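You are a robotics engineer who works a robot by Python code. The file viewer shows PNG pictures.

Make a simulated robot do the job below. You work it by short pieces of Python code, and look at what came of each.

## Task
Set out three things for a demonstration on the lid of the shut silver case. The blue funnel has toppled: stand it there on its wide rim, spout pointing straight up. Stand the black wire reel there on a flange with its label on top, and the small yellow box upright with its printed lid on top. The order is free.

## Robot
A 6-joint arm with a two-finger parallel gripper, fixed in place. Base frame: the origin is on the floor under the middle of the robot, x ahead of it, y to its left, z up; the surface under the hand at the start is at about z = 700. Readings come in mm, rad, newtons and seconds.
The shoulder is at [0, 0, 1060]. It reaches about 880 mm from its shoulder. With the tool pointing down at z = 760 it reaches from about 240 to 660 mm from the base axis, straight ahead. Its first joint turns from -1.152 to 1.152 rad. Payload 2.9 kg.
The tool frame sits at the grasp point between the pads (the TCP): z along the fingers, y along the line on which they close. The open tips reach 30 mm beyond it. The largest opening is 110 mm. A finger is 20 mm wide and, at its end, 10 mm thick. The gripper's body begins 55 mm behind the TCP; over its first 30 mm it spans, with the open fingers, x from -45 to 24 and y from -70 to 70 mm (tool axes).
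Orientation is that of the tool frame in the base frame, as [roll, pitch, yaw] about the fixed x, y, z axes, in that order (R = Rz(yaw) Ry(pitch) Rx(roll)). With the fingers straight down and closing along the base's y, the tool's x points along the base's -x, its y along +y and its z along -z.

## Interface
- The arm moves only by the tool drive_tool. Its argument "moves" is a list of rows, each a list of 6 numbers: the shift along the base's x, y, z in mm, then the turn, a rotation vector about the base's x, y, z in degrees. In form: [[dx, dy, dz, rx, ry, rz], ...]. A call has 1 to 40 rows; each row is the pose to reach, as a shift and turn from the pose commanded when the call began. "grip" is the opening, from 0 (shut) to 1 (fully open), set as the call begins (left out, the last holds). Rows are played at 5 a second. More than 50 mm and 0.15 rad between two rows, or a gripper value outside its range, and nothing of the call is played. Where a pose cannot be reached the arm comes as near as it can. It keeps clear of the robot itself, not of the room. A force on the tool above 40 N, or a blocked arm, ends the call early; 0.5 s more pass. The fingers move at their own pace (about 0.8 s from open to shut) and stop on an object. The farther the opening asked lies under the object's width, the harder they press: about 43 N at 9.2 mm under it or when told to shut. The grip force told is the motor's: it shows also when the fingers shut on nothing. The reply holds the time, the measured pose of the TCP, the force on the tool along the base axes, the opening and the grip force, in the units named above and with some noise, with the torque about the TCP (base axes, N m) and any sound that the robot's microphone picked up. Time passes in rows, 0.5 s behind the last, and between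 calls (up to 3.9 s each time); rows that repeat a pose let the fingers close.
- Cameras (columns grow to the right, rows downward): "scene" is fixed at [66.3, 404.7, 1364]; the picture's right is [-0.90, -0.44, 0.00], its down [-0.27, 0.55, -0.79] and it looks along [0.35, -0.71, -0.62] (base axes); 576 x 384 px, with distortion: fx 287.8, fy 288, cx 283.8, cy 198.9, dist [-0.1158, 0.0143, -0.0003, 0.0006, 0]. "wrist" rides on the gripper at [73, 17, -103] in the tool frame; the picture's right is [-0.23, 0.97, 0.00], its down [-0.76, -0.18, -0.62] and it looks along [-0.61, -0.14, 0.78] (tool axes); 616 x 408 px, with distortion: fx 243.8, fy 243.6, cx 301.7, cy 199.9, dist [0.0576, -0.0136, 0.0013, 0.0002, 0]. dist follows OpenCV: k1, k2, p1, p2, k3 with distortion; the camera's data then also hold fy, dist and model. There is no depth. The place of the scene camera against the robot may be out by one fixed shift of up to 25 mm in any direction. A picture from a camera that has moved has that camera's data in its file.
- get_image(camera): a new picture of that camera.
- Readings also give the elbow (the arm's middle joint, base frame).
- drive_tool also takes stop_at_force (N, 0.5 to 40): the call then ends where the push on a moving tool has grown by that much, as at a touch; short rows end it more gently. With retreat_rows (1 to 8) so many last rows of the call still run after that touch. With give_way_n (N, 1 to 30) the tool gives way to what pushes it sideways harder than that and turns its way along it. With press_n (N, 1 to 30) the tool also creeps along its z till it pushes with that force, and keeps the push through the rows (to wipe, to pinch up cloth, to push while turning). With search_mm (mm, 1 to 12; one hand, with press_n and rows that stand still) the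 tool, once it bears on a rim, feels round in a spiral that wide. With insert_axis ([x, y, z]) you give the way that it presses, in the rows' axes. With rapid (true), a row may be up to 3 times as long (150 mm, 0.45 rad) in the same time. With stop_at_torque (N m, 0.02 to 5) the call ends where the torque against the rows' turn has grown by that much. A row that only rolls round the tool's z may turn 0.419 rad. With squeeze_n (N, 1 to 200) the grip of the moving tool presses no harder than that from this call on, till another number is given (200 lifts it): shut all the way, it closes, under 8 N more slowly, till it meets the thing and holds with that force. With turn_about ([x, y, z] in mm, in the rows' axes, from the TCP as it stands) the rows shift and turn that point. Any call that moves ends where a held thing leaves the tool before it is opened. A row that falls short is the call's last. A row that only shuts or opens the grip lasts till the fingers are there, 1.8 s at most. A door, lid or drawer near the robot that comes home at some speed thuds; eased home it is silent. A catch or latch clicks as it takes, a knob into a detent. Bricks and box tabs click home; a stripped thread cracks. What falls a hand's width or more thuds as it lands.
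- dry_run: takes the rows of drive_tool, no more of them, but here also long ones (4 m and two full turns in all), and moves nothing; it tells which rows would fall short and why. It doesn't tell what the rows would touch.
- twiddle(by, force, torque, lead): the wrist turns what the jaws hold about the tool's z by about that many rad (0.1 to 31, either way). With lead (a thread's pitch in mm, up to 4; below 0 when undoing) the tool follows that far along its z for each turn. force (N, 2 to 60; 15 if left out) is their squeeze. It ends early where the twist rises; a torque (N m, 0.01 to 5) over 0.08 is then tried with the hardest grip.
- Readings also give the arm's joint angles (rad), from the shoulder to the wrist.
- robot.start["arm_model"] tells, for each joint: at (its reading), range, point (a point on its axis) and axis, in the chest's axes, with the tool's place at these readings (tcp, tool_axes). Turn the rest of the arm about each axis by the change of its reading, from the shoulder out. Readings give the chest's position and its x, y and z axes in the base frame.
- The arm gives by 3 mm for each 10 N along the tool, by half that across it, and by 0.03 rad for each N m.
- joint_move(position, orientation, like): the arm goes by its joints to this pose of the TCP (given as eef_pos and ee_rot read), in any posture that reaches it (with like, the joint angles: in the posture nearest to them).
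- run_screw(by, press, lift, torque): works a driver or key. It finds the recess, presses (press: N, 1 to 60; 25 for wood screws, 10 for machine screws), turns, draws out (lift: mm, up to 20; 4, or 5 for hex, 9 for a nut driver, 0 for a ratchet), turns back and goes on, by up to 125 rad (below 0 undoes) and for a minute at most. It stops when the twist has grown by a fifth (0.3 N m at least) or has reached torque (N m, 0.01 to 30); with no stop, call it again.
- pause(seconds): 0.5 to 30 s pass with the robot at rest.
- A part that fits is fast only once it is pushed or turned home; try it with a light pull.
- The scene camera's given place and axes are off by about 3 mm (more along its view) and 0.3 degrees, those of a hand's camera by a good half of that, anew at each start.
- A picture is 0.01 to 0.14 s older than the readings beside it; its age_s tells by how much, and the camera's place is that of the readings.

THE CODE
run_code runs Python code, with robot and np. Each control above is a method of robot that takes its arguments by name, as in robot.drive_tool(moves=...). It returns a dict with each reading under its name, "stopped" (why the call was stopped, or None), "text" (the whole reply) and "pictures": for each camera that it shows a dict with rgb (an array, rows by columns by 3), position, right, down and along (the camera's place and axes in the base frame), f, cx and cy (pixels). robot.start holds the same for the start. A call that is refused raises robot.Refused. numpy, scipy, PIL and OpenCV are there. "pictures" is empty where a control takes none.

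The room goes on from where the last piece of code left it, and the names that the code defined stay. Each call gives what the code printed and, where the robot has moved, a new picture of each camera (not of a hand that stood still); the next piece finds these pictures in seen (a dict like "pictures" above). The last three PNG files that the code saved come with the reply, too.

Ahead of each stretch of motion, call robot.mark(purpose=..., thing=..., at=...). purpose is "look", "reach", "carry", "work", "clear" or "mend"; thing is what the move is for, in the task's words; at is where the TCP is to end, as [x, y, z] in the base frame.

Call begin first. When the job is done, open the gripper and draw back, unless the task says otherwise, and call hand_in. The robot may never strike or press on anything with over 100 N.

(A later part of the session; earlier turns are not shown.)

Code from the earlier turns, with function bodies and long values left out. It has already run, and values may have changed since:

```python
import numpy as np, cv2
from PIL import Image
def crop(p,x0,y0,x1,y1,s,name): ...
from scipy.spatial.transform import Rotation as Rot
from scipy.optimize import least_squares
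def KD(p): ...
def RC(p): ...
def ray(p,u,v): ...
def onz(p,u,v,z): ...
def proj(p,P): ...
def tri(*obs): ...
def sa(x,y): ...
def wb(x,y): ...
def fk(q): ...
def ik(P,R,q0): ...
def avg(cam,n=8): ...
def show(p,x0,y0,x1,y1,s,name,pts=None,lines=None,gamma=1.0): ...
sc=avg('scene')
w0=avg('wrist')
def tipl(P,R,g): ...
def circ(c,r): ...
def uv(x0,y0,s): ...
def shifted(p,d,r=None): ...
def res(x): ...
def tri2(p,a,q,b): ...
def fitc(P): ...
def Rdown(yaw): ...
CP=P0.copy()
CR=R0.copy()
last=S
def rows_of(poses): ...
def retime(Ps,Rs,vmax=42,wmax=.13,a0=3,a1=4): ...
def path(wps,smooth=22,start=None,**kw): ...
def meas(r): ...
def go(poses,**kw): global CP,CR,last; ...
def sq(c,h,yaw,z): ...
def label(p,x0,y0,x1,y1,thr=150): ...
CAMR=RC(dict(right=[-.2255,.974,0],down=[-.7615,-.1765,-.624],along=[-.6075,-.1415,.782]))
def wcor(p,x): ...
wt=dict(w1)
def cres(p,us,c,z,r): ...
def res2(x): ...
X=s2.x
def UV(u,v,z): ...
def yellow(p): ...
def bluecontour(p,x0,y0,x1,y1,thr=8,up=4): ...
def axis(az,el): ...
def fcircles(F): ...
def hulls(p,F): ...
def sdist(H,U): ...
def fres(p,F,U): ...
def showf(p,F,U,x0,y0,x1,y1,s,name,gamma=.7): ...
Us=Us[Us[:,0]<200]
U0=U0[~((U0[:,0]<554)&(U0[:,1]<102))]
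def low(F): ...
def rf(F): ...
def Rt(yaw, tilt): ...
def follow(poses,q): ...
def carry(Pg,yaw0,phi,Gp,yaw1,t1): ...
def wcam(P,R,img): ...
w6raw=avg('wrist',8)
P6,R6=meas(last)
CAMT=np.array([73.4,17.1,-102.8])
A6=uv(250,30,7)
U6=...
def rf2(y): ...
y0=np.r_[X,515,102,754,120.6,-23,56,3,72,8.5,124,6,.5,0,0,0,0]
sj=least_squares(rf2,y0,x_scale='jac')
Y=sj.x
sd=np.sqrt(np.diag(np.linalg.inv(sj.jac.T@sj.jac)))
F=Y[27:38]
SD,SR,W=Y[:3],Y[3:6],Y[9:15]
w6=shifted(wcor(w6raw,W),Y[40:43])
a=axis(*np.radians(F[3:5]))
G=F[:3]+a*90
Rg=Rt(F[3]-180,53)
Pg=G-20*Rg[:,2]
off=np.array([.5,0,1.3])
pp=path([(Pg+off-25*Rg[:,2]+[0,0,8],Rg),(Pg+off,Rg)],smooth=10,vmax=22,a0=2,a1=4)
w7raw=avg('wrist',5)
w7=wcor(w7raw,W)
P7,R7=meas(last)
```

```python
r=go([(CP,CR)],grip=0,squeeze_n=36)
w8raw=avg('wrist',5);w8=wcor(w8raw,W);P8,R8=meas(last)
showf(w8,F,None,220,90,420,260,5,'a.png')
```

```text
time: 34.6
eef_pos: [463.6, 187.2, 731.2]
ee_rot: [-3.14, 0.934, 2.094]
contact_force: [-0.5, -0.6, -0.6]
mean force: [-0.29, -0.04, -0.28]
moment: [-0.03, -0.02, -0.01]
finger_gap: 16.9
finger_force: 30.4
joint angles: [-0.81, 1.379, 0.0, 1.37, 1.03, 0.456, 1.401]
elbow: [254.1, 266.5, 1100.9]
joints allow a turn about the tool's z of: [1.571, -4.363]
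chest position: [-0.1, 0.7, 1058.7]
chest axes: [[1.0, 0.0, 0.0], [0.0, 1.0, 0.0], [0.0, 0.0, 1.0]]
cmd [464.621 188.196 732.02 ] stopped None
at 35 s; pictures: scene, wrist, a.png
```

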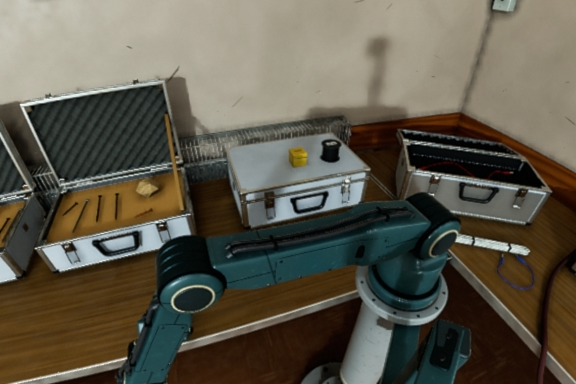

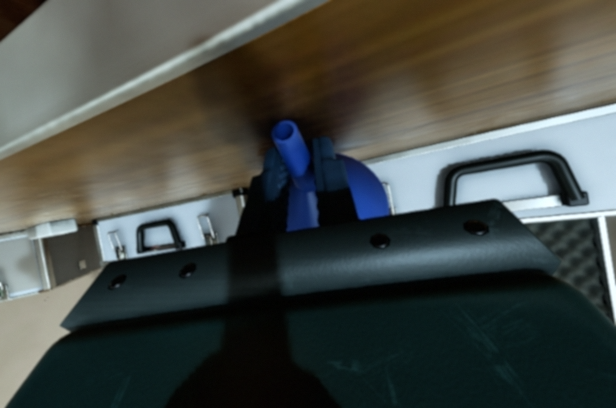

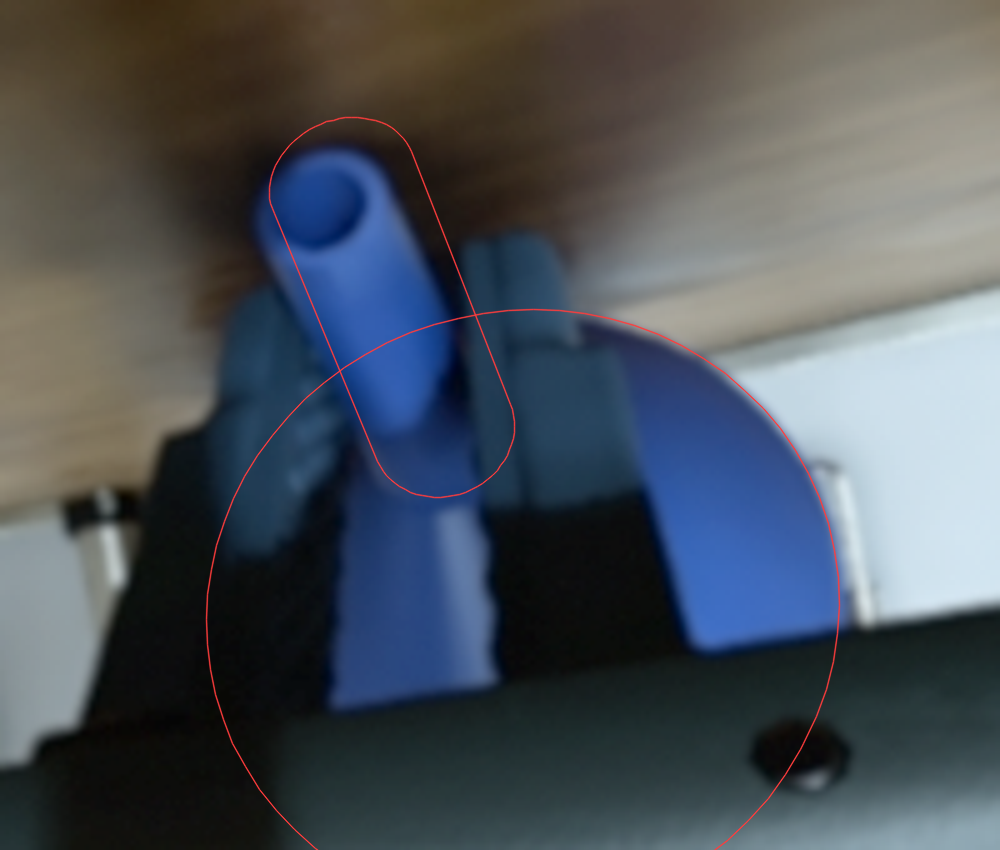

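```python
aT=a@R8; CT=(F[:3]-P8)@R8; print(aT,CT)
theta=np.degrees(np.arctan2(aT[0],-aT[2]));print(theta)
LID=857.3
YP=-157
Rp=Rt(YP,-theta);Pp=UV(125,572,LID)-Rp@CT;print(Pp,Rp@aT)
circT=np.vstack([(c-P8)@R8 for c in fcircles(F)])
wps=carry(CP,F[3]-180,53,None,YP,-theta)+[(Pp+[0,0,58],Rp),(Pp+[0,0,28],Rp)]
pp=path(wps,vmax=38,wmax=.115,a0=4,a1=4)
for P,R in pp:
    Q=circT@R.T+P;print(P.round(),'minz',Q[:,2].min().round(),'maxv',((Q[:,0]-Q[:,1])/2**.5).max().round())
d=robot.dry_run(moves=rows_of(pp))['text'];print(len(pp),d)
ok=all(((lambda Q:(Q[:,2].min()>880) or ((Q[:,0]-Q[:,1]).max()/2**.5<390))(circT@R.T+P)) for P,R in pp)
if ok and 'every row' in d:
    robot.mark(purpose='carry',thing='blue funnel',at=[float(x) for x in Pp])
    r=go(pp)
```

```text
[ 0.859 -0.003 -0.513] [-76.347   1.262  65.942]
59.15633131675264
[ 476.277 -321.742  956.657] [-0.001  0.003  1.   ]
[465. 188. 739.] minz 705.0 maxv 316.0
[465. 188. 755.] minz 720.0 maxv 316.0
[465. 188. 780.] minz 744.0 maxv 316.0
[464. 182. 811.] minz 768.0 maxv 319.0
[464. 172. 828.] minz 776.0 maxv 324.0
[464. 163. 844.] minz 782.0 maxv 330.0
[463. 153. 860.] minz 790.0 maxv 335.0
[463. 144. 875.] minz 797.0 maxv 339.0
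[463. 135. 891.] minz 805.0 maxv 343.0
[462. 125. 906.] minz 813.0 maxv 347.0
[462. 110. 920.] minz 820.0 maxv 353.0
[462.  92. 932.] minz 826.0 maxv 362.0
[462.  73. 943.] minz 832.0 maxv 370.0
[462.  54. 955.] minz 839.0 maxv 378.0
[462.  36. 966.] minz 847.0 maxv 386.0
[462.  17. 978.] minz 856.0 maxv 394.0
[462.  -2. 989.] minz 866.0 maxv 401.0
[463. -23. 999.] minz 875.0 maxv 410.0
[ 465.  -47. 1004.] minz 880.0 maxv 426.0
[ 468.  -73. 1008.] minz 885.0 maxv 443.0
[ 470.  -98. 1011.] minz 891.0 maxv 462.0
[ 473. -124. 1015.] minz 898.0 maxv 481.0
[ 476. -150. 1019.] minz 905.0 maxv 501.0
[ 478. -185. 1021.] minz 912.0 maxv 527.0
[ 477. -222. 1019.] minz 913.0 maxv 555.0
[ 477. -260. 1018.] minz 914.0 maxv 583.0
[ 477. -294. 1015.] minz 913.0 maxv 608.0
[ 476. -315. 1004.] minz 904.0 maxv 623.0
[ 476. -321.  990.] minz 891.0 maxv 628.0
[ 476. -322.  985.] minz 885.0 maxv 628.0
30 every row is in reach
at 35 s; pictures: scene, wrist
```

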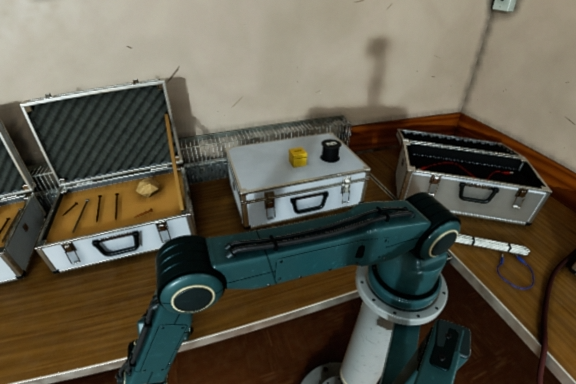

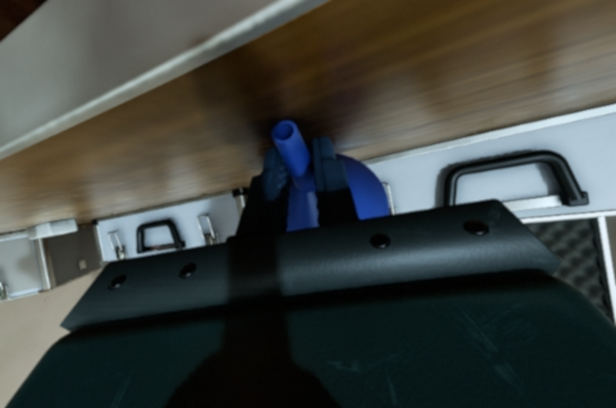

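```python
sc2=shifted(sc,SD,SR);q=onz(sc2,*sa(283,600),699);print('open case corner',q,(q[0]-q[1])/2**.5)
wps=[(P+[0,0,dz],R) for (P,R),dz in zip(carry(CP,F[3]-180,53,None,YP,-theta),(0,14,24,14))]+[(Pp+[0,0,62],Rp),(Pp+[0,0,28],Rp)]
pp=path(wps,vmax=38,wmax=.115,a0=4,a1=4)
d=robot.dry_run(moves=rows_of(pp))['text'];print(len(pp),d)
ok=all(((lambda Q:(Q[:,2].min()>875) or ((Q[:,0]-Q[:,1]).max()/2**.5<395))(circT@R.T+P)) for P,R in pp);print(ok)
if ok and 'every row' in d:
    robot.mark(purpose='carry',thing='blue funnel',at=[float(x) for x in Pp])
    r=go(pp)
```

```text
open case corner [603.502 -55.616 699.   ] 466.0667623551203
30 every row is in reach
True
time: 41.1
eef_pos: [476.6, -322.3, 984.1]
ee_rot: [-3.136, -1.03, 0.396]
contact_force: [0.5, 0.2, -0.7]
moment: [0.0, 0.03, -0.02]
finger_gap: 16.9
finger_force: 30.4
joint angles: [0.99, 0.846, 0.0, 1.58, -1.047, 0.227, 2.278]
elbow: [165.0, -244.0, 1281.4]
joints allow a turn about the tool's z of: [0.698, -5.236]
chest position: [-0.1, 0.7, 1058.7]
chest axes: [[1.0, 0.0, 0.0], [0.0, 1.0, 0.0], [0.0, 0.0, 1.0]]
cmd [ 476.277 -321.742  984.657] stopped None
at 41 s; pictures: scene, wrist
```

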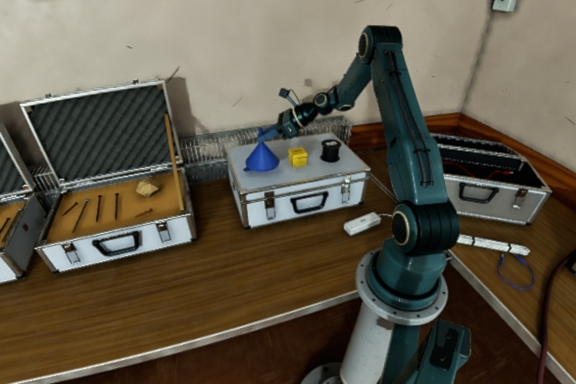

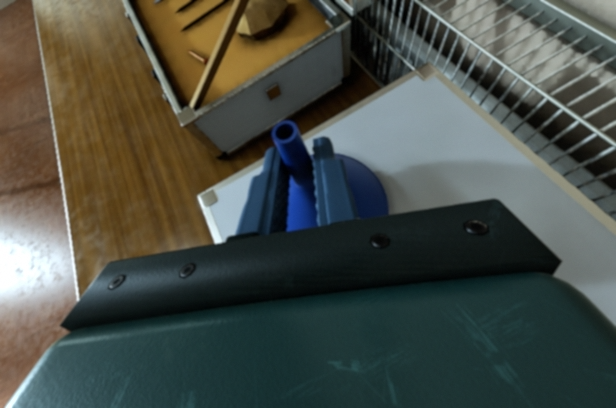

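```python
w9=wcor(avg('wrist',5),W);s9=shifted(avg('scene',8),SD,SR);P9,R9=meas(last)
def Fat(C,a):
    G_=F.copy();G_[:3]=C;G_[3]=np.degrees(np.arctan2(a[1],a[0]));G_[4]=np.degrees(np.arcsin(a[2]/np.linalg.norm(a)));return G_
F9=Fat(P9+R9@CT,R9@aT);print(F9)
showf(w9,F9,None,220,90,420,260,5,'a.png');showf(s9,F9,None,220,105,320,195,11,'b.png')
```

```text
[ 492.843 -316.477  884.697   20.276   89.859   56.5      5.606   71.212    9.379  123.905    6.756]
at 41 s; pictures: a.png, b.png
```

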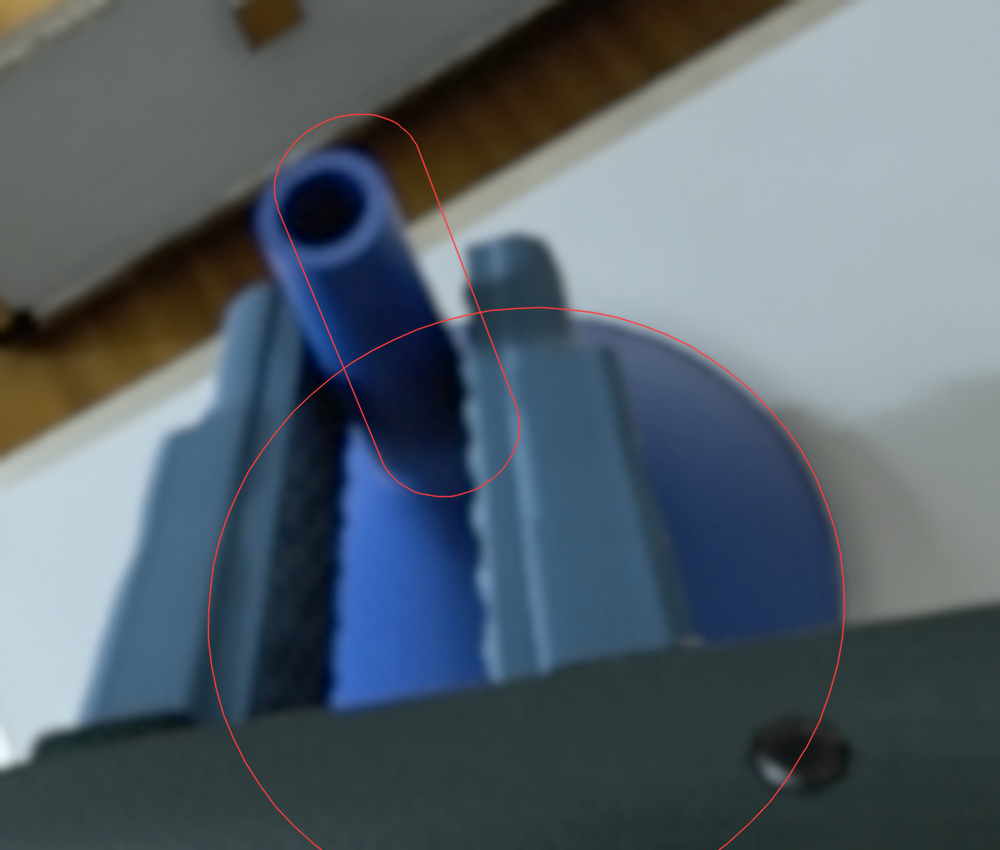

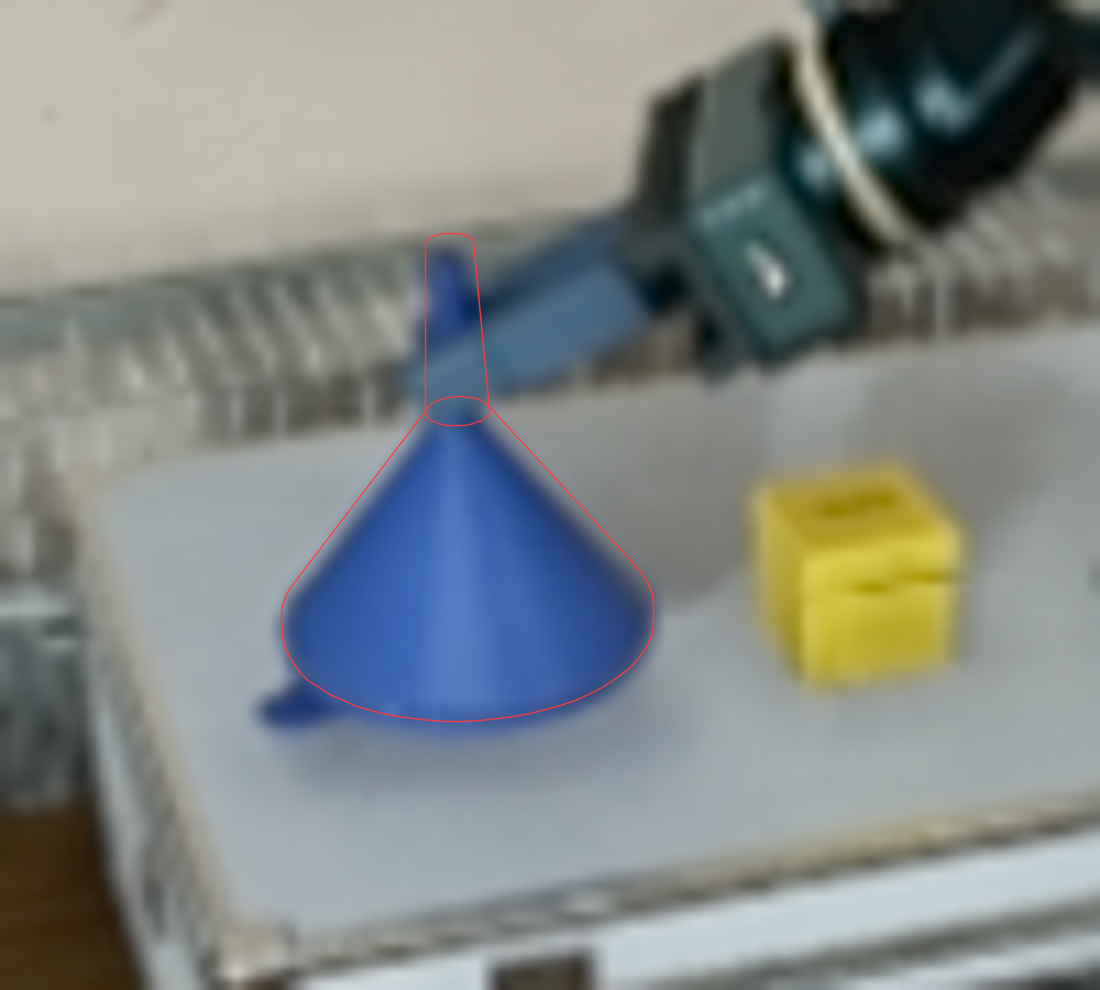

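```python
r=go([(CP+[0,0,-d],CR) for d in (5,10,15,19,22,24,25.5,27,28.5,30,31.5,33,34.5)],stop_at_force=3)
w10=wcor(avg('wrist',3),W);s10=shifted(avg('scene',6),SD,SR);P10,R10=meas(last)
F10=Fat(P10+R10@CT,R10@aT);print(F10[:5])
showf(w10,F10,None,220,90,420,260,4,'a.png');showf(s10,F10,None,220,105,320,195,10,'b.png')
```

```text
time: 43.3
eef_pos: [477.2, -323.7, 960.3]
ee_rot: [-3.134, -1.03, 0.396]
contact_force: [-0.3, -0.4, 0.4]
moment: [0.04, -0.01, -0.04]
finger_gap: 16.6
finger_force: 30.3
joint angles: [0.991, 0.888, 0.0, 1.588, -1.038, 0.202, 2.234]
elbow: [165.1, -255.1, 1267.2]
joints allow a turn about the tool's z of: [0.698, -5.236]
chest position: [-0.1, 0.7, 1058.7]
chest axes: [[1.0, 0.0, 0.0], [0.0, 1.0, 0.0], [0.0, 0.0, 1.0]]
stopped in row 8: the force on the tool changed by as much as was asked; the commanded pose now lies on the row's line, as far along as the tool got
cmd [ 477.2 -323.7  960.3] stopped stopped in row 8: the force on the tool changed by as much as was asked; the commanded pose now lies on the row's line, as far along as the tool got
[ 493.393 -317.755  860.896   -1.905   89.845]
at 43 s; pictures: scene, wrist, a.png, b.png
```

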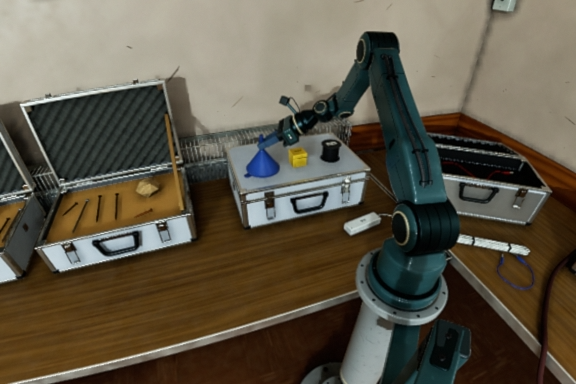

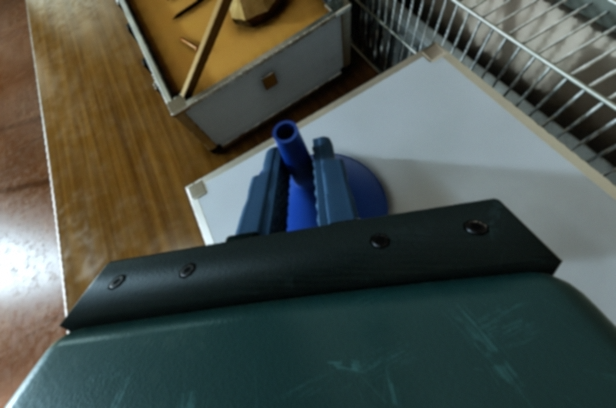

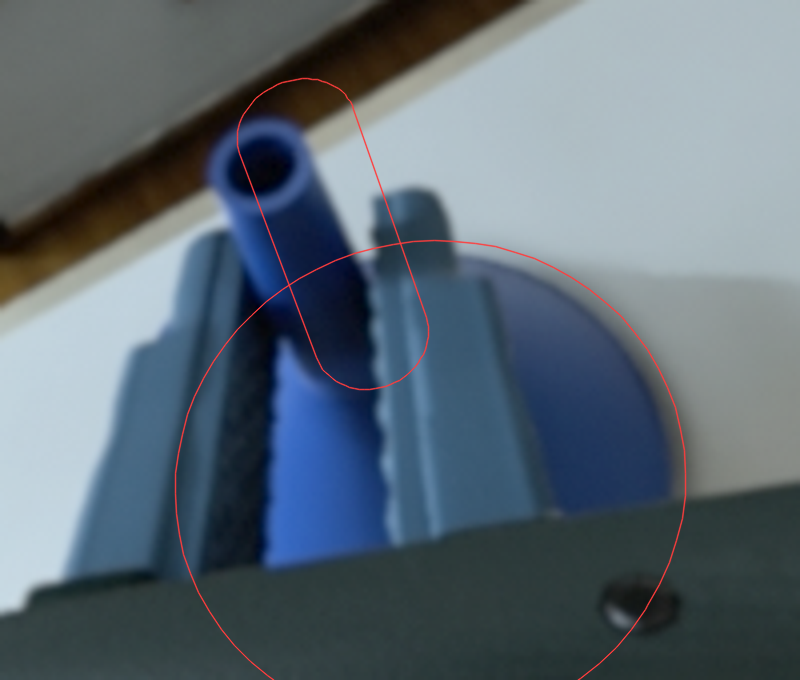

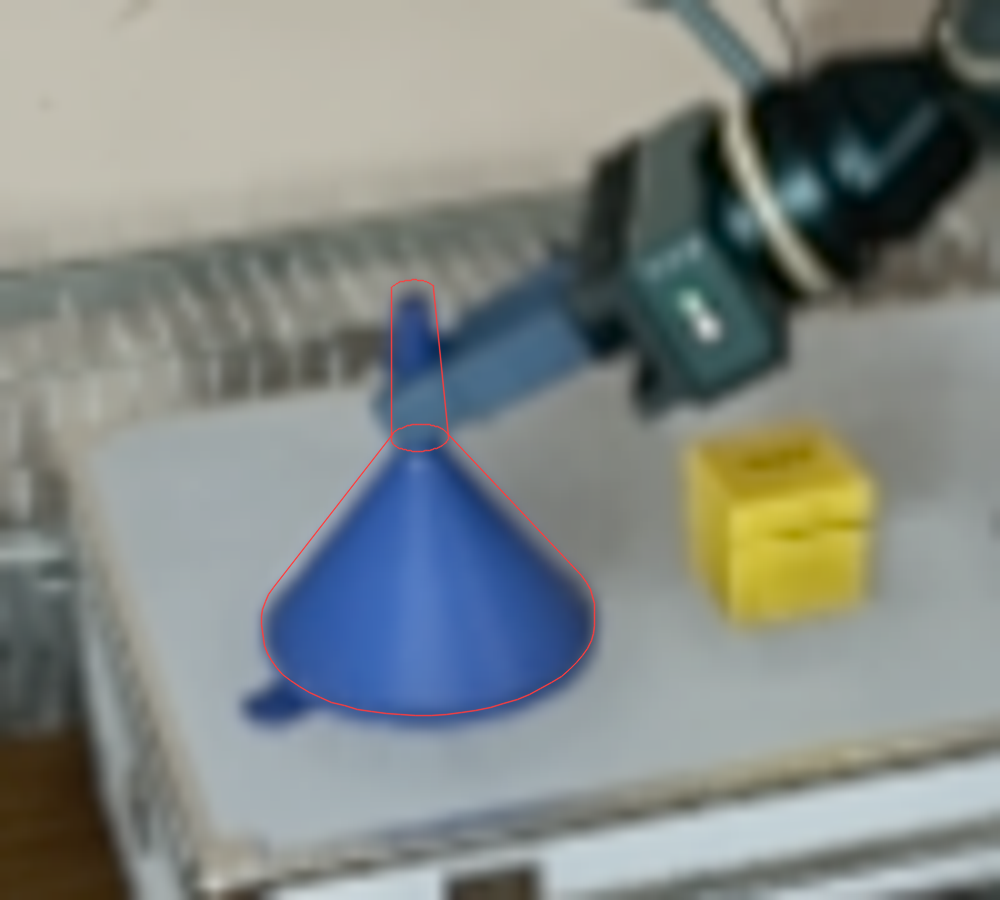

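```python
Pe=CP-45*CR[:,2]+[-10,25,125]
pp=path([(CP-28*CR[:,2]+[0,0,22],CR),(Pe,CR)],smooth=12,vmax=34)
d=robot.dry_run(moves=rows_of(pp))['text'];print(d)
robot.mark(purpose='clear',thing='blue funnel',at=[float(x) for x in Pe])
r=go([(CP,CR)],grip=0.55)
if r['finger_gap']>45 and 'every row' in d:
    r=go(pp,grip=1.0,squeeze_n=200)
sE=shifted(avg('scene',8),SD,SR);wE=wcor(avg('wrist',5),W)
FE=Fat(np.array([493.4,-317.8,857.3]),np.array([1e-4,0,1.]))
showf(sE,FE,None,215,110,385,240,7,'a.png',gamma=.85);show(wE,0,0,616,408,2,'b.png')
Image.fromarray(np.vstack([sc['rgb'],sE['rgb']])).resize((1008,1344),Image.BICUBIC).save('c.png')
```

```text
every row is in reach
time: 44.3
eef_pos: [477.2, -323.6, 960.3]
ee_rot: [-3.134, -1.03, 0.394]
contact_force: [-0.9, -0.9, 0.0]
mean force: [-0.13, 0.09, -0.1]
moment: [0.03, 0.0, 0.01]
finger_gap: 60.9
finger_force: 0.1
joint angles: [0.991, 0.888, 0.0, 1.588, -1.038, 0.202, 2.234]
elbow: [165.1, -255.1, 1267.2]
joints allow a turn about the tool's z of: [0.698, -5.236]
chest position: [-0.1, 0.7, 1058.7]
chest axes: [[1.0, 0.0, 0.0], [0.0, 1.0, 0.0], [0.0, 0.0, 1.0]]
cmd [ 477.2 -323.7  960.3] stopped None
time: 46.3
eef_pos: [430.2, -312.8, 1109.1]
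ee_rot: [-3.134, -1.026, 0.396]
contact_force: [0.0, 1.0, 0.2]
moment: [0.01, 0.01, -0.01]
finger_gap: 109.9
finger_force: 0.0
joint angles: [1.07, 0.576, 0.0, 1.621, -1.162, 0.379, 2.466]
elbow: [111.0, -193.6, 1350.8]
joints allow a turn about the tool's z of: [0.524, -5.411]
chest position: [-0.1, 0.7, 1058.7]
chest axes: [[1.0, 0.0, 0.0], [0.0, 1.0, 0.0], [0.0, 0.0, 1.0]]
cmd [ 431.74  -313.896 1108.466] stopped None
at 46 s; pictures: scene, wrist, a.png, b.png, c.png
```

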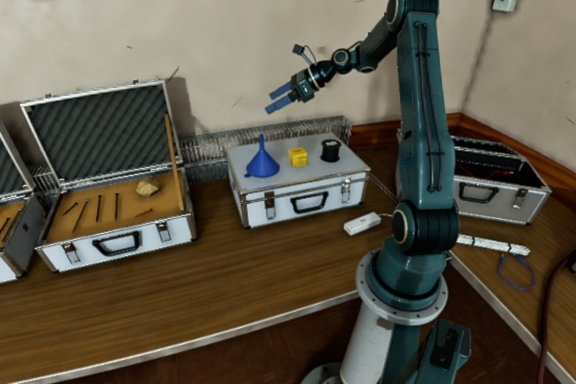

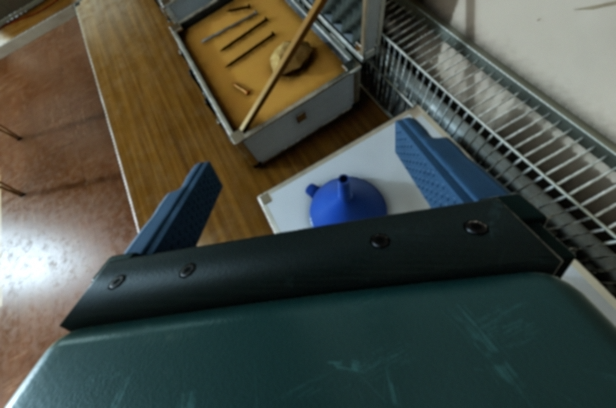

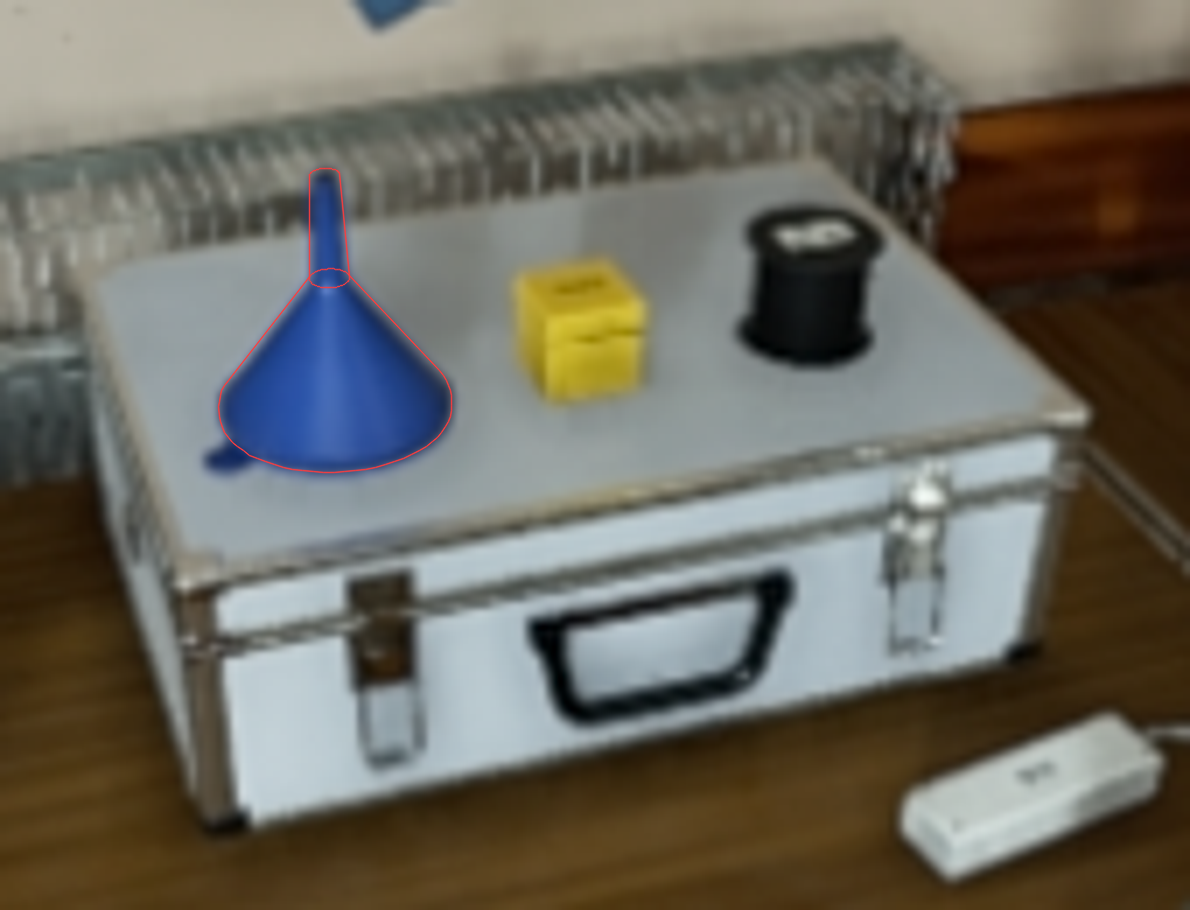

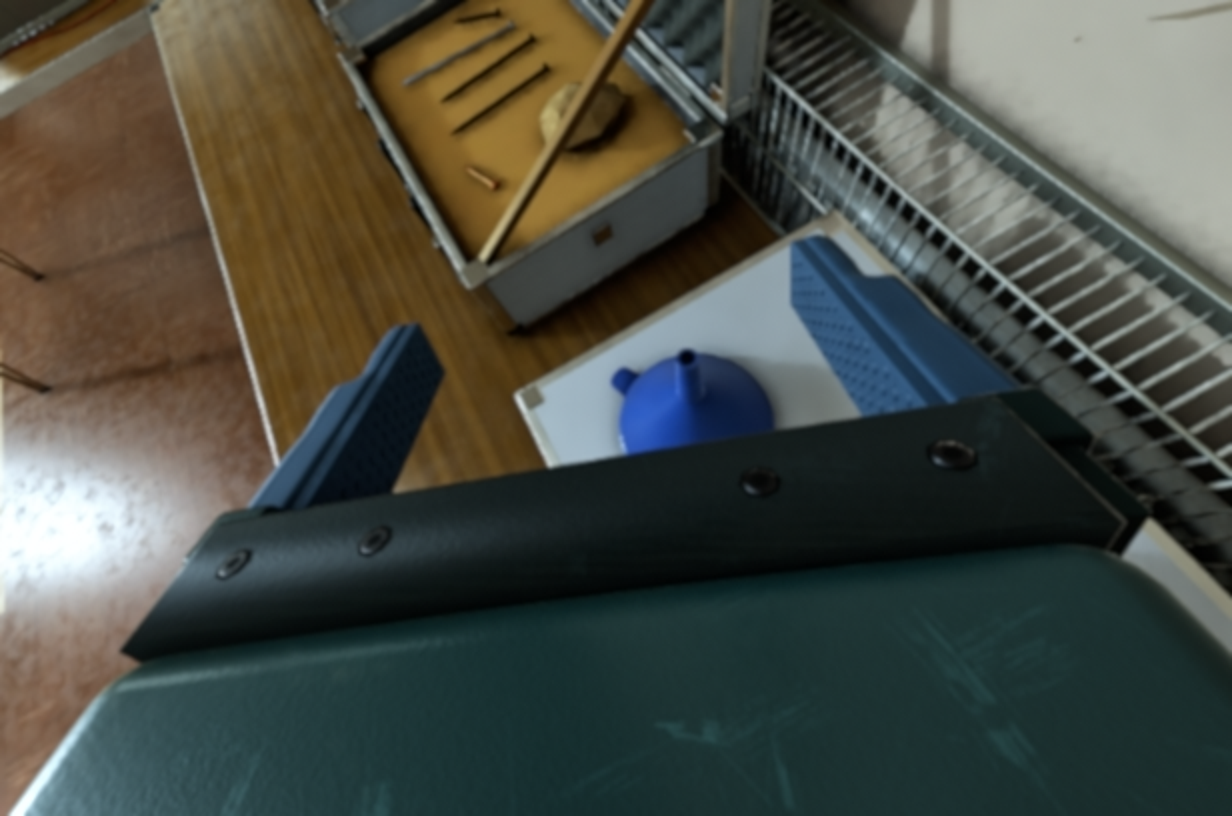

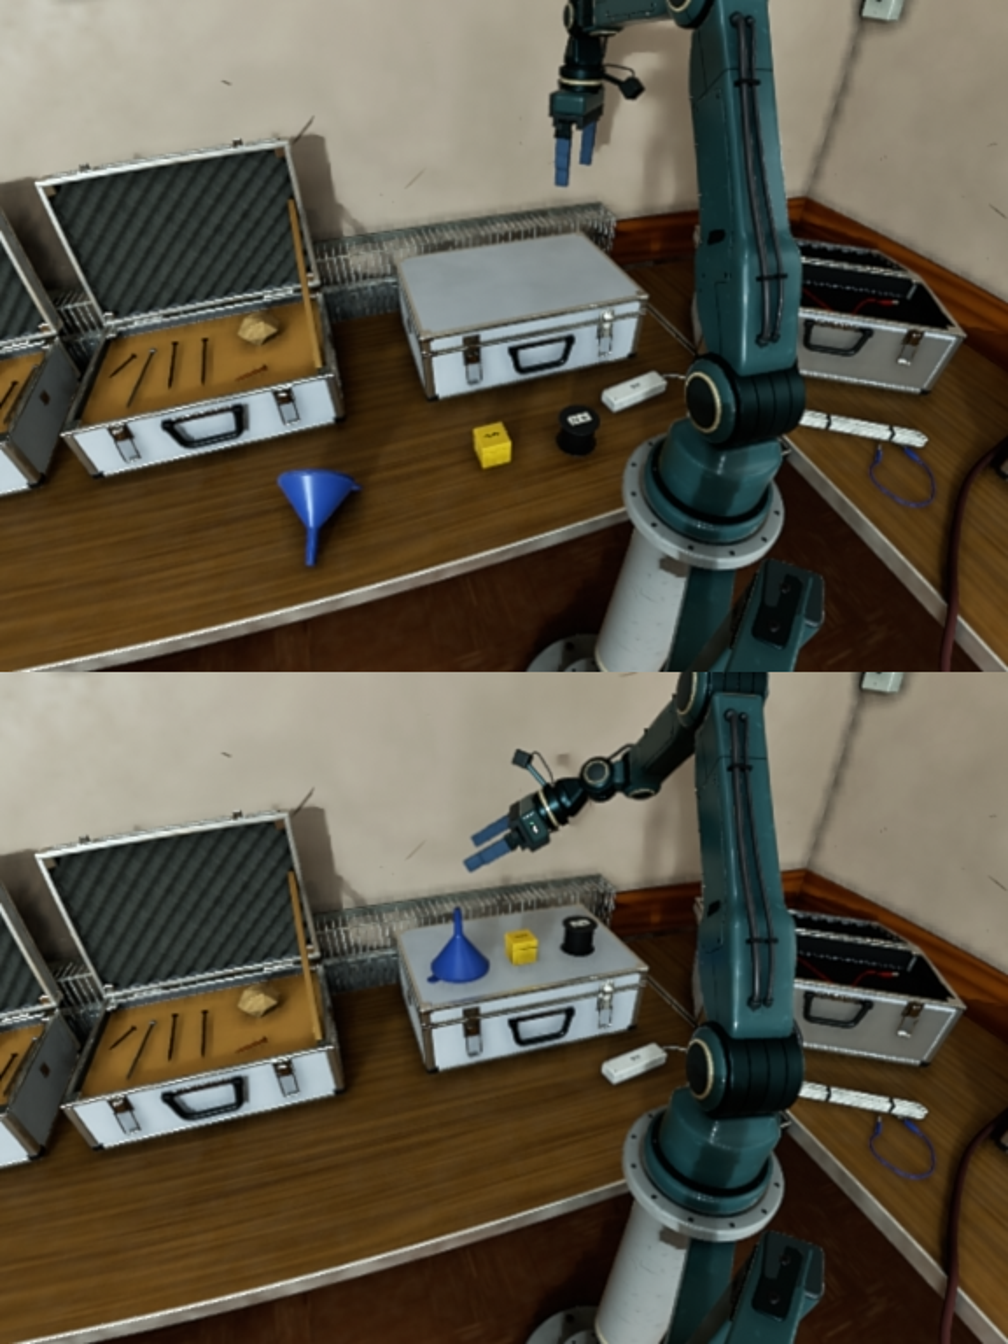

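Request:
hand_in()

```text
Handed in.
```

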